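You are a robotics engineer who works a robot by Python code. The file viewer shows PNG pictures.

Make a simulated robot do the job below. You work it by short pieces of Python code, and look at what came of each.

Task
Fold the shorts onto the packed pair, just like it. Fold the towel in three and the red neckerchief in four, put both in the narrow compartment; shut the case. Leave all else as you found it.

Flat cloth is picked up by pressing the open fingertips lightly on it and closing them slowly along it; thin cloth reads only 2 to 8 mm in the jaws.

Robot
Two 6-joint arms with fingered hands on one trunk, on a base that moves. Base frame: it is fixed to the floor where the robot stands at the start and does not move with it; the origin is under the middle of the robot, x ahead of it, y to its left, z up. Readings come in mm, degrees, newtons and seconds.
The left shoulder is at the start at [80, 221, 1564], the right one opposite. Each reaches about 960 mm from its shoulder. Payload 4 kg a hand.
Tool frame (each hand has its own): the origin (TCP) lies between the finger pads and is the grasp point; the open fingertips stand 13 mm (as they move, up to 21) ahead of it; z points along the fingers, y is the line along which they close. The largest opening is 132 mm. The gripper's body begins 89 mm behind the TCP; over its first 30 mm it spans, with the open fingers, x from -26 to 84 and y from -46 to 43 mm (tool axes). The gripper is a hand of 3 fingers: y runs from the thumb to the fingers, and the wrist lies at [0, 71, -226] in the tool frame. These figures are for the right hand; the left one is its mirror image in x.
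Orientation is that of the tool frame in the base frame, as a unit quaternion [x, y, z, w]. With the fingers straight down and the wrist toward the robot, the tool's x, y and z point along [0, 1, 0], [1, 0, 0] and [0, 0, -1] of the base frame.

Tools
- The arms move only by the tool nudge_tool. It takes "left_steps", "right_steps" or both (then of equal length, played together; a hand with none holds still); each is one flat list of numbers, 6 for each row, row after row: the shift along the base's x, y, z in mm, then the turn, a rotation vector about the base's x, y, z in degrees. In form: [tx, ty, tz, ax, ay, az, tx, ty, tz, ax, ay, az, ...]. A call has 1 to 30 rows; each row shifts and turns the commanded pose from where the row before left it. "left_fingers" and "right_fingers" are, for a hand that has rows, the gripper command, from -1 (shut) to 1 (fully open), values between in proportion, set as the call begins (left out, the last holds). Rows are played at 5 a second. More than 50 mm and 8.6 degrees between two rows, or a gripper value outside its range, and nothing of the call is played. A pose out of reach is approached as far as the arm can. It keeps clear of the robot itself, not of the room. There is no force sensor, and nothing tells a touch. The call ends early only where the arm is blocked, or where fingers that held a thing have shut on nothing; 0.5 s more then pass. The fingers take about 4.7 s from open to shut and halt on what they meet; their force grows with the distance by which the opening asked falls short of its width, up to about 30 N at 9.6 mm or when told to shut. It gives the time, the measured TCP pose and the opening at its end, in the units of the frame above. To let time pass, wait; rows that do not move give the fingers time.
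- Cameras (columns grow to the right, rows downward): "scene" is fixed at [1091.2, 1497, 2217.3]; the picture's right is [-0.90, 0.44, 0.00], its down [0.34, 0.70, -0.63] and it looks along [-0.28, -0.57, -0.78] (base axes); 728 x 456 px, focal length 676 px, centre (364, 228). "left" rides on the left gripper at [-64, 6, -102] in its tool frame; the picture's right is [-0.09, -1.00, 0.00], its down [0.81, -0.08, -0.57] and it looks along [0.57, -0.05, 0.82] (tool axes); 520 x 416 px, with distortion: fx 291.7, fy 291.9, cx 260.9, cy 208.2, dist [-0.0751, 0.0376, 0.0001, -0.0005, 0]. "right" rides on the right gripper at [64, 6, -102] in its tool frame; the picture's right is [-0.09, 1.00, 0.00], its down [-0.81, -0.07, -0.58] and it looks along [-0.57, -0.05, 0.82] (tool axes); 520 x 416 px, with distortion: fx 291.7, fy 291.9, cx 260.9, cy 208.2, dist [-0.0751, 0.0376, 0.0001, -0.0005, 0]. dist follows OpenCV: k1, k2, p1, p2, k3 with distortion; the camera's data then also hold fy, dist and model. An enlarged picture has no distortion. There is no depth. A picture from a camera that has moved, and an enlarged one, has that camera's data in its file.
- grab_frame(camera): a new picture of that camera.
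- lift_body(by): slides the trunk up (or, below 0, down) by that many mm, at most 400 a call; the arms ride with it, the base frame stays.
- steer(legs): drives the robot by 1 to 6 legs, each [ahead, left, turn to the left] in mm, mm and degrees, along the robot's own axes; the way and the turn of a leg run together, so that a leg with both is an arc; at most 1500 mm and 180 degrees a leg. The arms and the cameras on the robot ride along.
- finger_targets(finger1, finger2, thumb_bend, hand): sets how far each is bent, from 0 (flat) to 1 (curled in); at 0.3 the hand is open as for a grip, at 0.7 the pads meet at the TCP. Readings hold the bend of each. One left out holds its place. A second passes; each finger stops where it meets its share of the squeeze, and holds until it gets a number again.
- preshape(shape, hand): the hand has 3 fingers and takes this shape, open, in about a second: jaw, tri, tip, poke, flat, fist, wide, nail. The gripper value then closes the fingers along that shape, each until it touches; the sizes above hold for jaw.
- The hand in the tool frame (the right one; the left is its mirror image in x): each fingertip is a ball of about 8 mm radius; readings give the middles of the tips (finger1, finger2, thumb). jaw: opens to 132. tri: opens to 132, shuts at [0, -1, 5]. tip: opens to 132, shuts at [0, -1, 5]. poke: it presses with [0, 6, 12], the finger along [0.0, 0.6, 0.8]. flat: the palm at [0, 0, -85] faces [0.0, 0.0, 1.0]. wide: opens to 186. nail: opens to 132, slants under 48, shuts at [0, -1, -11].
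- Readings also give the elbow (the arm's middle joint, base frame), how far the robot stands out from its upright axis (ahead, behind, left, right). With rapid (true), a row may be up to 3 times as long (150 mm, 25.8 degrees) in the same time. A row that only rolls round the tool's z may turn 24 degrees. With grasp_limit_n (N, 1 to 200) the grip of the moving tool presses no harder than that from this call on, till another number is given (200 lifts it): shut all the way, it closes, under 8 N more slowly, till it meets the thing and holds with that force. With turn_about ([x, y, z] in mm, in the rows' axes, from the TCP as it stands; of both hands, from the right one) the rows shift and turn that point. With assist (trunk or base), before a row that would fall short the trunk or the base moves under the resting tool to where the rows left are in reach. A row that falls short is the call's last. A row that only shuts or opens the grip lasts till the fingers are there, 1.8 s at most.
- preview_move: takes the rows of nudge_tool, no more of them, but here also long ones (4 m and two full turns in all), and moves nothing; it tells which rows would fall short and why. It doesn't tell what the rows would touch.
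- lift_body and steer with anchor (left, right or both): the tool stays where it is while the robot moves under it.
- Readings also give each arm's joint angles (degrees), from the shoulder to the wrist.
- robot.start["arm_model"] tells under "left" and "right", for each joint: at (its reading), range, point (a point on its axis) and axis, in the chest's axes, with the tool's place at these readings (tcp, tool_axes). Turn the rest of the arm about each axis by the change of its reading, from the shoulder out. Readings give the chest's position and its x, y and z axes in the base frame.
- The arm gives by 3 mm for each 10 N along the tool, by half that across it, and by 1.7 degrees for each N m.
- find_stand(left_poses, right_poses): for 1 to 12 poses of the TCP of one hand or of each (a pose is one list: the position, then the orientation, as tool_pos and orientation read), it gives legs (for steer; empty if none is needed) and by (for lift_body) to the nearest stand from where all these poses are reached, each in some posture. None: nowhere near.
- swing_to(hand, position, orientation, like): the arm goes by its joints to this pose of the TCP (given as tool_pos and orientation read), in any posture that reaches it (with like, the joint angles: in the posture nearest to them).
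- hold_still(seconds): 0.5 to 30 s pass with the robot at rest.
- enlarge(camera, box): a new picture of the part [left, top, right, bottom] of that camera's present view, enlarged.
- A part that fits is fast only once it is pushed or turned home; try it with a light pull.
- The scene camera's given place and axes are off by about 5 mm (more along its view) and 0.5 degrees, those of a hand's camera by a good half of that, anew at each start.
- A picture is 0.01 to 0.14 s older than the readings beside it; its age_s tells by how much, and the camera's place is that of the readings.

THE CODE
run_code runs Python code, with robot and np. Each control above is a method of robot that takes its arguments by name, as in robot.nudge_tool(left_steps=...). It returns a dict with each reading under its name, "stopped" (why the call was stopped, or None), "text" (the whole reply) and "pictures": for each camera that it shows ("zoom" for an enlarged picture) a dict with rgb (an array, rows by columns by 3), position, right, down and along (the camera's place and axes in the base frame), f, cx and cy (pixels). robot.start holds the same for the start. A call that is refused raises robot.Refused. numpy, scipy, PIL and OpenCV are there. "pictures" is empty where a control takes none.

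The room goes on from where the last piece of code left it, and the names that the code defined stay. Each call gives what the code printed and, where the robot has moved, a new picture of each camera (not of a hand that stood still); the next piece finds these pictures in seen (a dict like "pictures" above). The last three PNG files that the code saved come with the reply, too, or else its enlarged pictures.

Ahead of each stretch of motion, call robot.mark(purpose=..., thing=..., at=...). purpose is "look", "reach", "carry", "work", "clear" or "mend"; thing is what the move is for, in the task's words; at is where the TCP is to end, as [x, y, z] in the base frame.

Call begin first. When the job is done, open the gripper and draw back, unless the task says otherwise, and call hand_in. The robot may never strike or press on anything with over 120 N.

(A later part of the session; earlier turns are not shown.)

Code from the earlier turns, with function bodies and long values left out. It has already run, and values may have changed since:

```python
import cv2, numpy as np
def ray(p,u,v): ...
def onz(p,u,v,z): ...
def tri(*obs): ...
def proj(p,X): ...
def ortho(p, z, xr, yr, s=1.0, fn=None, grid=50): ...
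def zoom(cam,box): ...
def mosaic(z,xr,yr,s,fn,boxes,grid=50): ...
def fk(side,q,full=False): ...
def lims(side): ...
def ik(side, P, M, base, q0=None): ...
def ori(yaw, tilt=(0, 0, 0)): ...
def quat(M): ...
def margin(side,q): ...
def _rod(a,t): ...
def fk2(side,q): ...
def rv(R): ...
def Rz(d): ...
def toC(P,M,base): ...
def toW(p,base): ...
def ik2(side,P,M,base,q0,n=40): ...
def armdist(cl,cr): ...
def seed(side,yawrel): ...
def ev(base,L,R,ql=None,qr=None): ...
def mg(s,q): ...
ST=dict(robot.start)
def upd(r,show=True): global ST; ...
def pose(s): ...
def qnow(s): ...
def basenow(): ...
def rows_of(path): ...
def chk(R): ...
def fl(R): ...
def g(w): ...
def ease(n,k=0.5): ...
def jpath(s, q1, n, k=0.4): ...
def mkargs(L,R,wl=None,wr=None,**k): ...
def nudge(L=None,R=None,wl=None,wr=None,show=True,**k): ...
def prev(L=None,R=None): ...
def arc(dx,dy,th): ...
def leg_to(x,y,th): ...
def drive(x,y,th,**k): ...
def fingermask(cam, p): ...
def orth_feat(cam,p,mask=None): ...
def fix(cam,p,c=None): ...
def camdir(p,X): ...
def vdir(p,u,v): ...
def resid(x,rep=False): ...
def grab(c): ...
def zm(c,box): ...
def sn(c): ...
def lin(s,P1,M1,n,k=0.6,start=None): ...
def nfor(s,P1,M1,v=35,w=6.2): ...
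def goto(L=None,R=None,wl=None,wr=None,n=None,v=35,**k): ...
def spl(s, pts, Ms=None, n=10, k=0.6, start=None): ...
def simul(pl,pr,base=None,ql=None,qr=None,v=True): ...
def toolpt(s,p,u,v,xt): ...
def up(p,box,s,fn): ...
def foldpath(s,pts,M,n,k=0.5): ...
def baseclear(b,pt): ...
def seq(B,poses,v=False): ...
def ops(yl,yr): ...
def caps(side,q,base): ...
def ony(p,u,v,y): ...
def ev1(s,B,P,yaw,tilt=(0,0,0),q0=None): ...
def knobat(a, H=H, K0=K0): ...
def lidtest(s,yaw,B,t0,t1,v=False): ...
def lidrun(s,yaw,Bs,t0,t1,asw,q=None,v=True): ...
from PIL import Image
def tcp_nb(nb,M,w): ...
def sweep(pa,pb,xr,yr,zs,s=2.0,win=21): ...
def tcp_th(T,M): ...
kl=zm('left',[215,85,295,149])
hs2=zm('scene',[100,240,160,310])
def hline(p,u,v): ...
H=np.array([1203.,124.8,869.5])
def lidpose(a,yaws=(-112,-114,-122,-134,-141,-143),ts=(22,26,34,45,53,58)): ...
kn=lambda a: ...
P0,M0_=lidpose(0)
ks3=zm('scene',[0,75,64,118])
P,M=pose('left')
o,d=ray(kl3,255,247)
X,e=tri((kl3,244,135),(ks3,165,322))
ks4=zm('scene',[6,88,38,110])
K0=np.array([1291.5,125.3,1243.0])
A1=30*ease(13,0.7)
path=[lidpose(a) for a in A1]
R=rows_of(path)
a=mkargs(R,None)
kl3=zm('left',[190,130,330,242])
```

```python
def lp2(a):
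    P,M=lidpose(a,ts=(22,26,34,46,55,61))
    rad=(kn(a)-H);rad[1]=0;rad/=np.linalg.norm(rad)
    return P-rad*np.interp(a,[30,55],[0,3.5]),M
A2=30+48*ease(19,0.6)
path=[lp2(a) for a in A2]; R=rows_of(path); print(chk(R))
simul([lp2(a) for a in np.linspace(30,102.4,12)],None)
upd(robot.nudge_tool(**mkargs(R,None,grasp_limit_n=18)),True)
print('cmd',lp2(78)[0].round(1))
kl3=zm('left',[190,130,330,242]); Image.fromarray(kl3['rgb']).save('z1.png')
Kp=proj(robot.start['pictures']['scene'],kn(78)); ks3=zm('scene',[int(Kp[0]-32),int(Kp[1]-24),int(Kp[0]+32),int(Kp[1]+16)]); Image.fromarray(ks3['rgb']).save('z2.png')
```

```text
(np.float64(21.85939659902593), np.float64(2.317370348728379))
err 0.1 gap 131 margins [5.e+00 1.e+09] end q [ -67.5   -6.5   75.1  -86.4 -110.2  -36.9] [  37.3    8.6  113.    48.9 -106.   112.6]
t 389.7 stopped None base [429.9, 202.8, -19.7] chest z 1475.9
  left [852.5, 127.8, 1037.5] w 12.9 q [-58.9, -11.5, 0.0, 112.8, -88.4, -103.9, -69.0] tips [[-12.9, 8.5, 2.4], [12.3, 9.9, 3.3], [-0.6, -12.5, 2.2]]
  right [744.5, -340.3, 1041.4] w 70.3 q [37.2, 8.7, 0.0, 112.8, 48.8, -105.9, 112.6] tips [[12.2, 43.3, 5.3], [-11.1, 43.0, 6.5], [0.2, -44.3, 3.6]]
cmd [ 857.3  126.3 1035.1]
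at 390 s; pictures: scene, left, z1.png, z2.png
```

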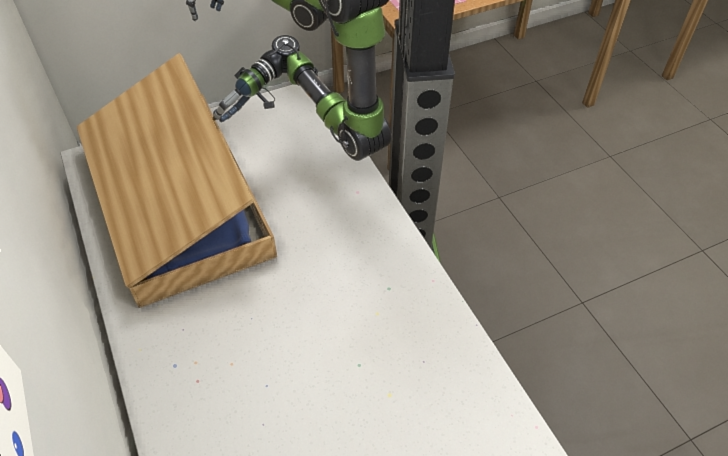

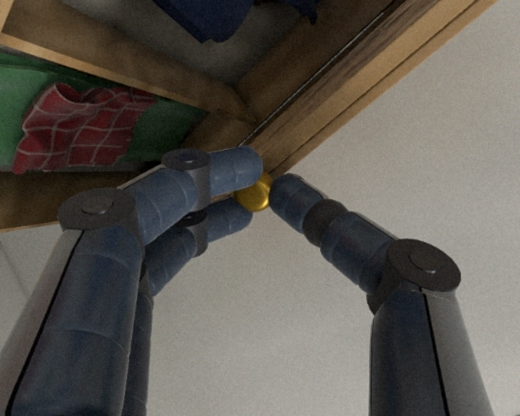

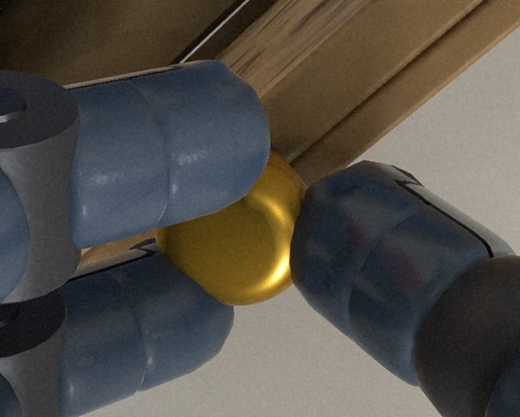

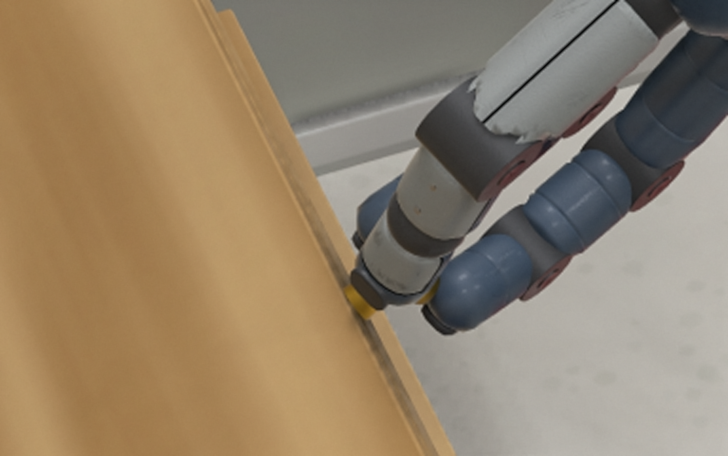

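```python
cz=zm('left',[0,40,200,200]); im=np.clip((cz['rgb']/255.)**0.7*300,0,255).astype(np.uint8); Image.fromarray(im).save('z1.png')
hs3=zm('scene',[100,240,160,310]); 
print(np.abs(hs3['rgb'][380:,380:].astype(int)-hs2['rgb'][380:,380:]).mean()); Image.fromarray(hs3['rgb']).save('z2.png')
P,M=pose('left'); print(tri((kl3,232,228),(ks3,400,285)))
```

```text
7.2664851784634
(array([ 858.5,  125. , 1029.7]), [2.8, 2.8])
at 390 s; pictures: z1.png, z2.png
```

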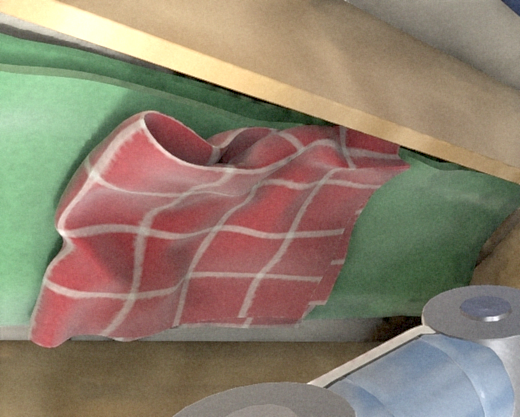

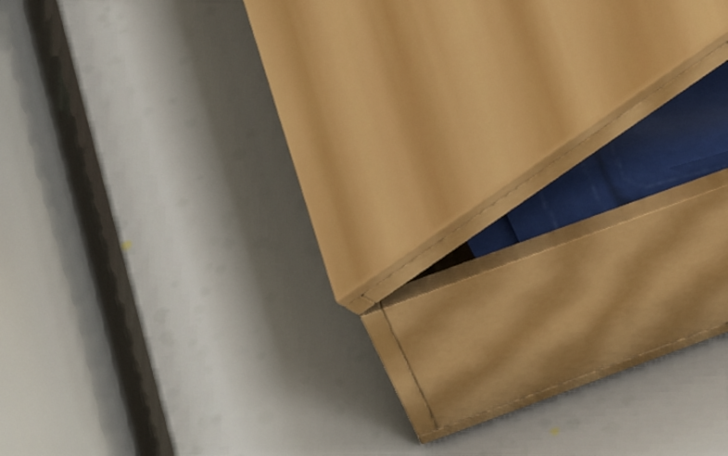

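```python
def lp3(a):
    P,M=lidpose(a,ts=(22,26,34,46,55,61))
    rad=(kn(a)-H);rad[1]=0;rad/=np.linalg.norm(rad)
    return P-rad*np.interp(a,[78,95],[3.5,0.5]),M
s_=np.linspace(0,1,16); e_=0.15*s_+0.85*(1-(1-s_)**2*(1+2*s_)); e_=e_+0.35*s_*(1-s_)*(1-0.0)*np.minimum(1,3*s_)*(1-s_)
A3=78+(102.3-78)*e_
path=[lp3(a) for a in A3]; R=rows_of(path); print(chk(R),np.linalg.norm(R[:,:3],axis=1).round())
upd(robot.nudge_tool(**mkargs(R,None)),True)
print('cmd',lp3(102.3)[0].round(1))
kl3=zm('left',[150,100,370,276]); Image.fromarray(kl3['rgb']).save('z1.png')
ks3=zm('scene',[245,215,293,270]); Image.fromarray(ks3['rgb']).save('z2.png')
```

```text
(np.float64(15.08153006586523), np.float64(0.8594104408038845)) [ 4.  8. 11. 14. 15. 14. 15. 14. 14. 13. 12. 10.  8.  6.  3.]
t 393.2 stopped None base [429.9, 202.8, -19.7] chest z 1476.1
  left [813.8, 127.5, 881.7] w 11.3 q [-68.6, -7.1, 0.0, 76.1, -86.4, -111.4, -36.7] tips [[-12.0, 4.7, 0.5], [11.5, 8.6, 3.8], [0.0, -12.0, 2.5]]
  right [744.9, -340.1, 1041.3] w 70.3 q [37.2, 8.6, 0.0, 112.8, 48.8, -105.9, 112.6] tips [[12.2, 43.3, 5.3], [-11.1, 43.0, 6.5], [0.2, -44.3, 3.6]]
cmd [817.4 126.2 879. ]
at 393 s; pictures: scene, left, z1.png, z2.png
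```

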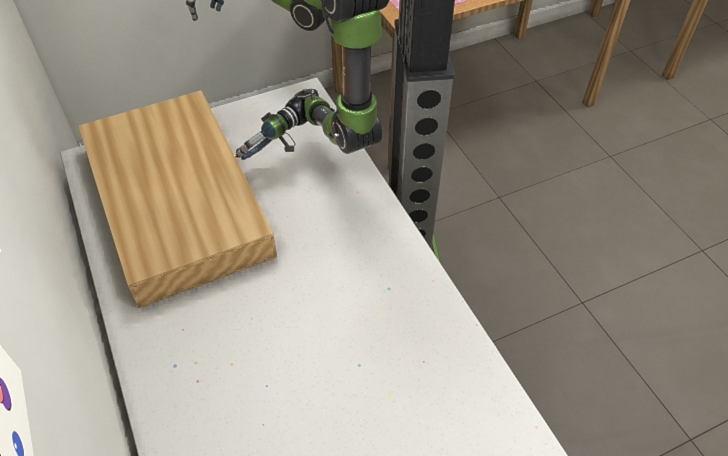

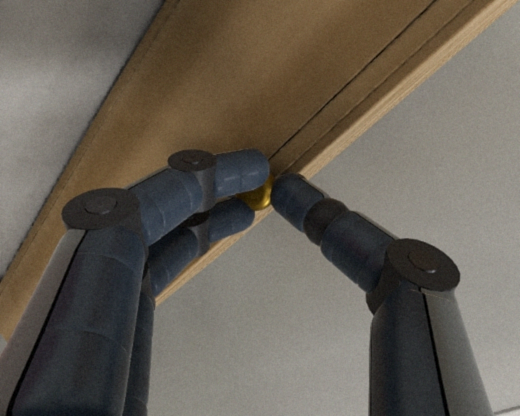

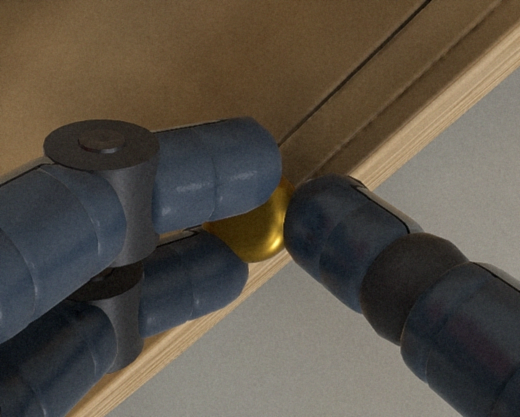

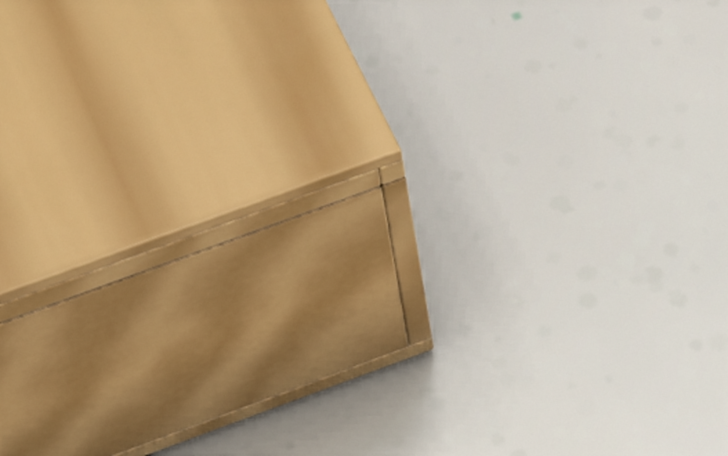

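```python
Pc,Mc=lp3(102.3)
Pe=np.array([750,135,1010.]);Me=ori(-150,(0,-30,0))
p0=[(Pc,Mc),(Pc+[-2,0.5,1.5],Mc),(Pc+[-3.5,1,2.5],Mc),(Pc+[-5,1,3.5],Mc)]
p1=spl('left',[Pc+[-28,2,24],Pc+[-50,5,70],Pe],Me,n=11,k=0.8,start=p0[-1])
path=p0+p1[1:]; simul(path,[pose('right')]*len(path)); R=rows_of(path); print(chk(R))
r=robot.preview_move(left_steps=fl(R)); print(r['text'][:200])
if 'every row is in reach' in r['text']:
    robot.mark(purpose='clear',thing='case lid knob',at=[750,135,1010])
    nudge(L=R,wl=80)
    f1=zm('scene',[60,80,300,315]); Image.fromarray(f1['rgb']).save('z1.png')
    f2=zm('scene',[245,215,293,270]); Image.fromarray(f2['rgb']).save('z2.png')
```

```text
err 0.1 gap 113 margins [0. 9.] end q [ -69.6  -13.9  122.2  -72.7 -114.6  -84.9] [  37.3    8.7  112.4   48.8 -105.9  112.4]
(np.float64(18.838274353348325), np.float64(4.005747782057914))
every row is in reach
left fingertips at the last pose, as now bent (base frame): [[741.0, 144.0, 1003.0], [749.0, 121.0, 1006.0], [761.0, 142.0, 1012.0]]
t 396.4 stopped None base [429.9, 202.8, -19.7] chest z 1475.9
  left [749.4, 136.0, 1009.5] w 80.6 q [-70.0, -14.4, 0.0, 122.6, -73.1, -114.8, -84.6] tips [[-12.5, 46.7, 4.1], [12.2, 48.2, 4.6], [0.5, -49.0, 5.7]]
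  right [745.6, -339.9, 1040.6] w 70.3 q [37.2, 8.5, 0.0, 112.9, 48.9, -106.0, 112.6] tips [[12.2, 43.3, 5.3], [-11.1, 43.0, 6.5], [0.2, -44.3, 3.6]]
at 396 s; pictures: scene, left, z1.png, z2.png
```

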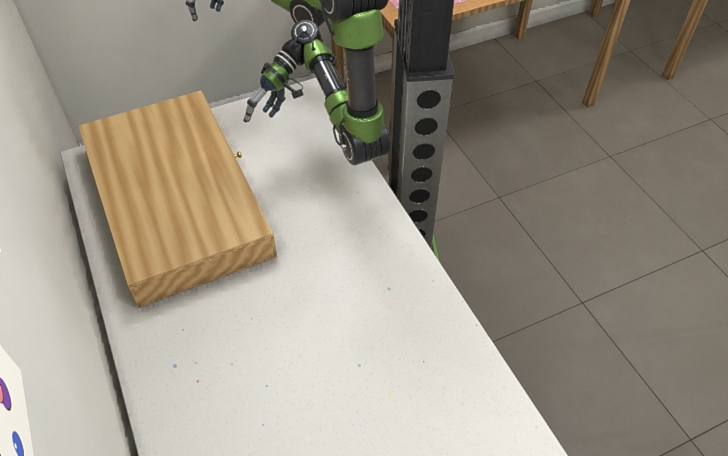

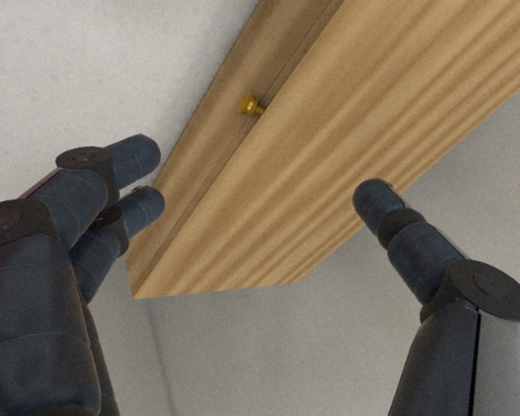

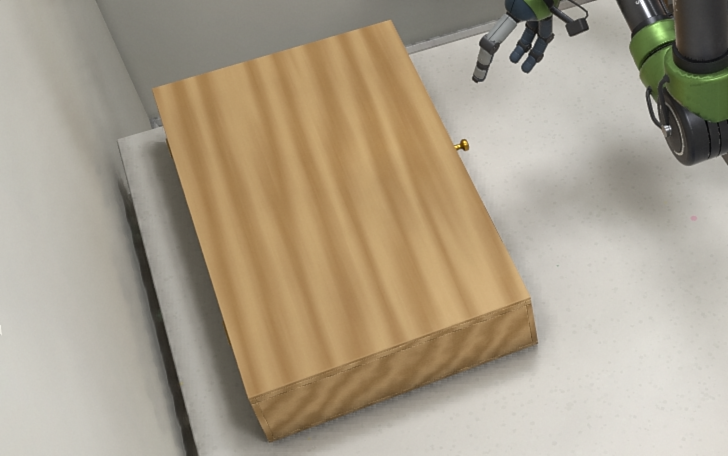

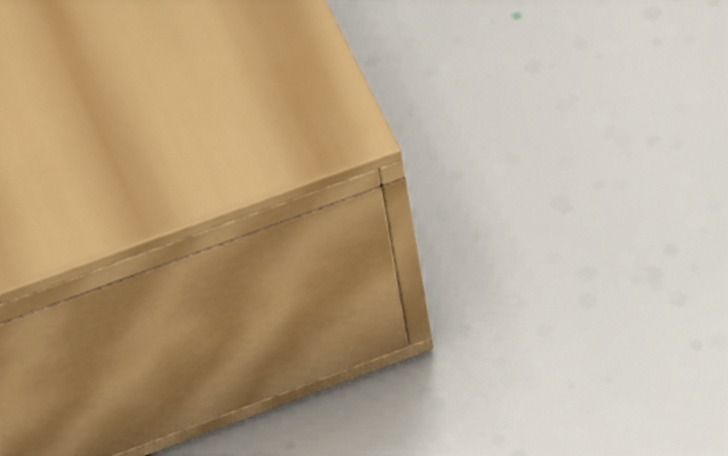

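```python
a=robot.start['pictures']['scene']['rgb']; b=grab('scene')['rgb']
Image.fromarray(np.vstack([a,b])).save('z1.png')
f3=zm('left',[100,0,400,300]); Image.fromarray(f3['rgb']).save('z2.png')
```

```text
at 396 s; pictures: z1.png, z2.png
```

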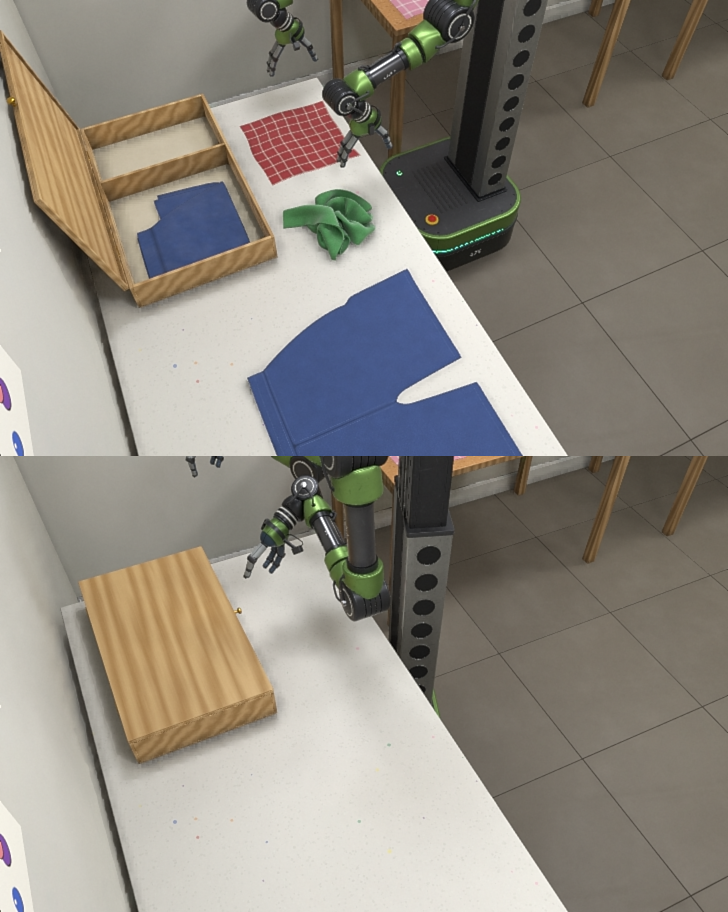

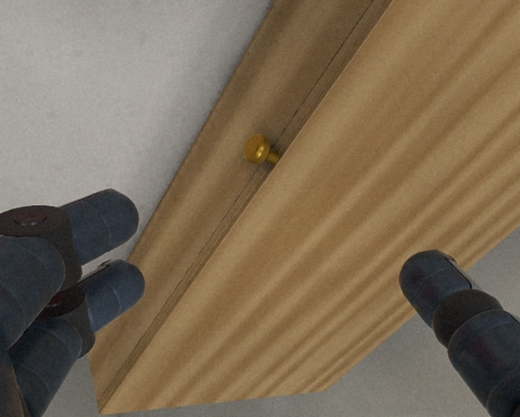

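Request:
hand_in()

```text
Handed in.
```

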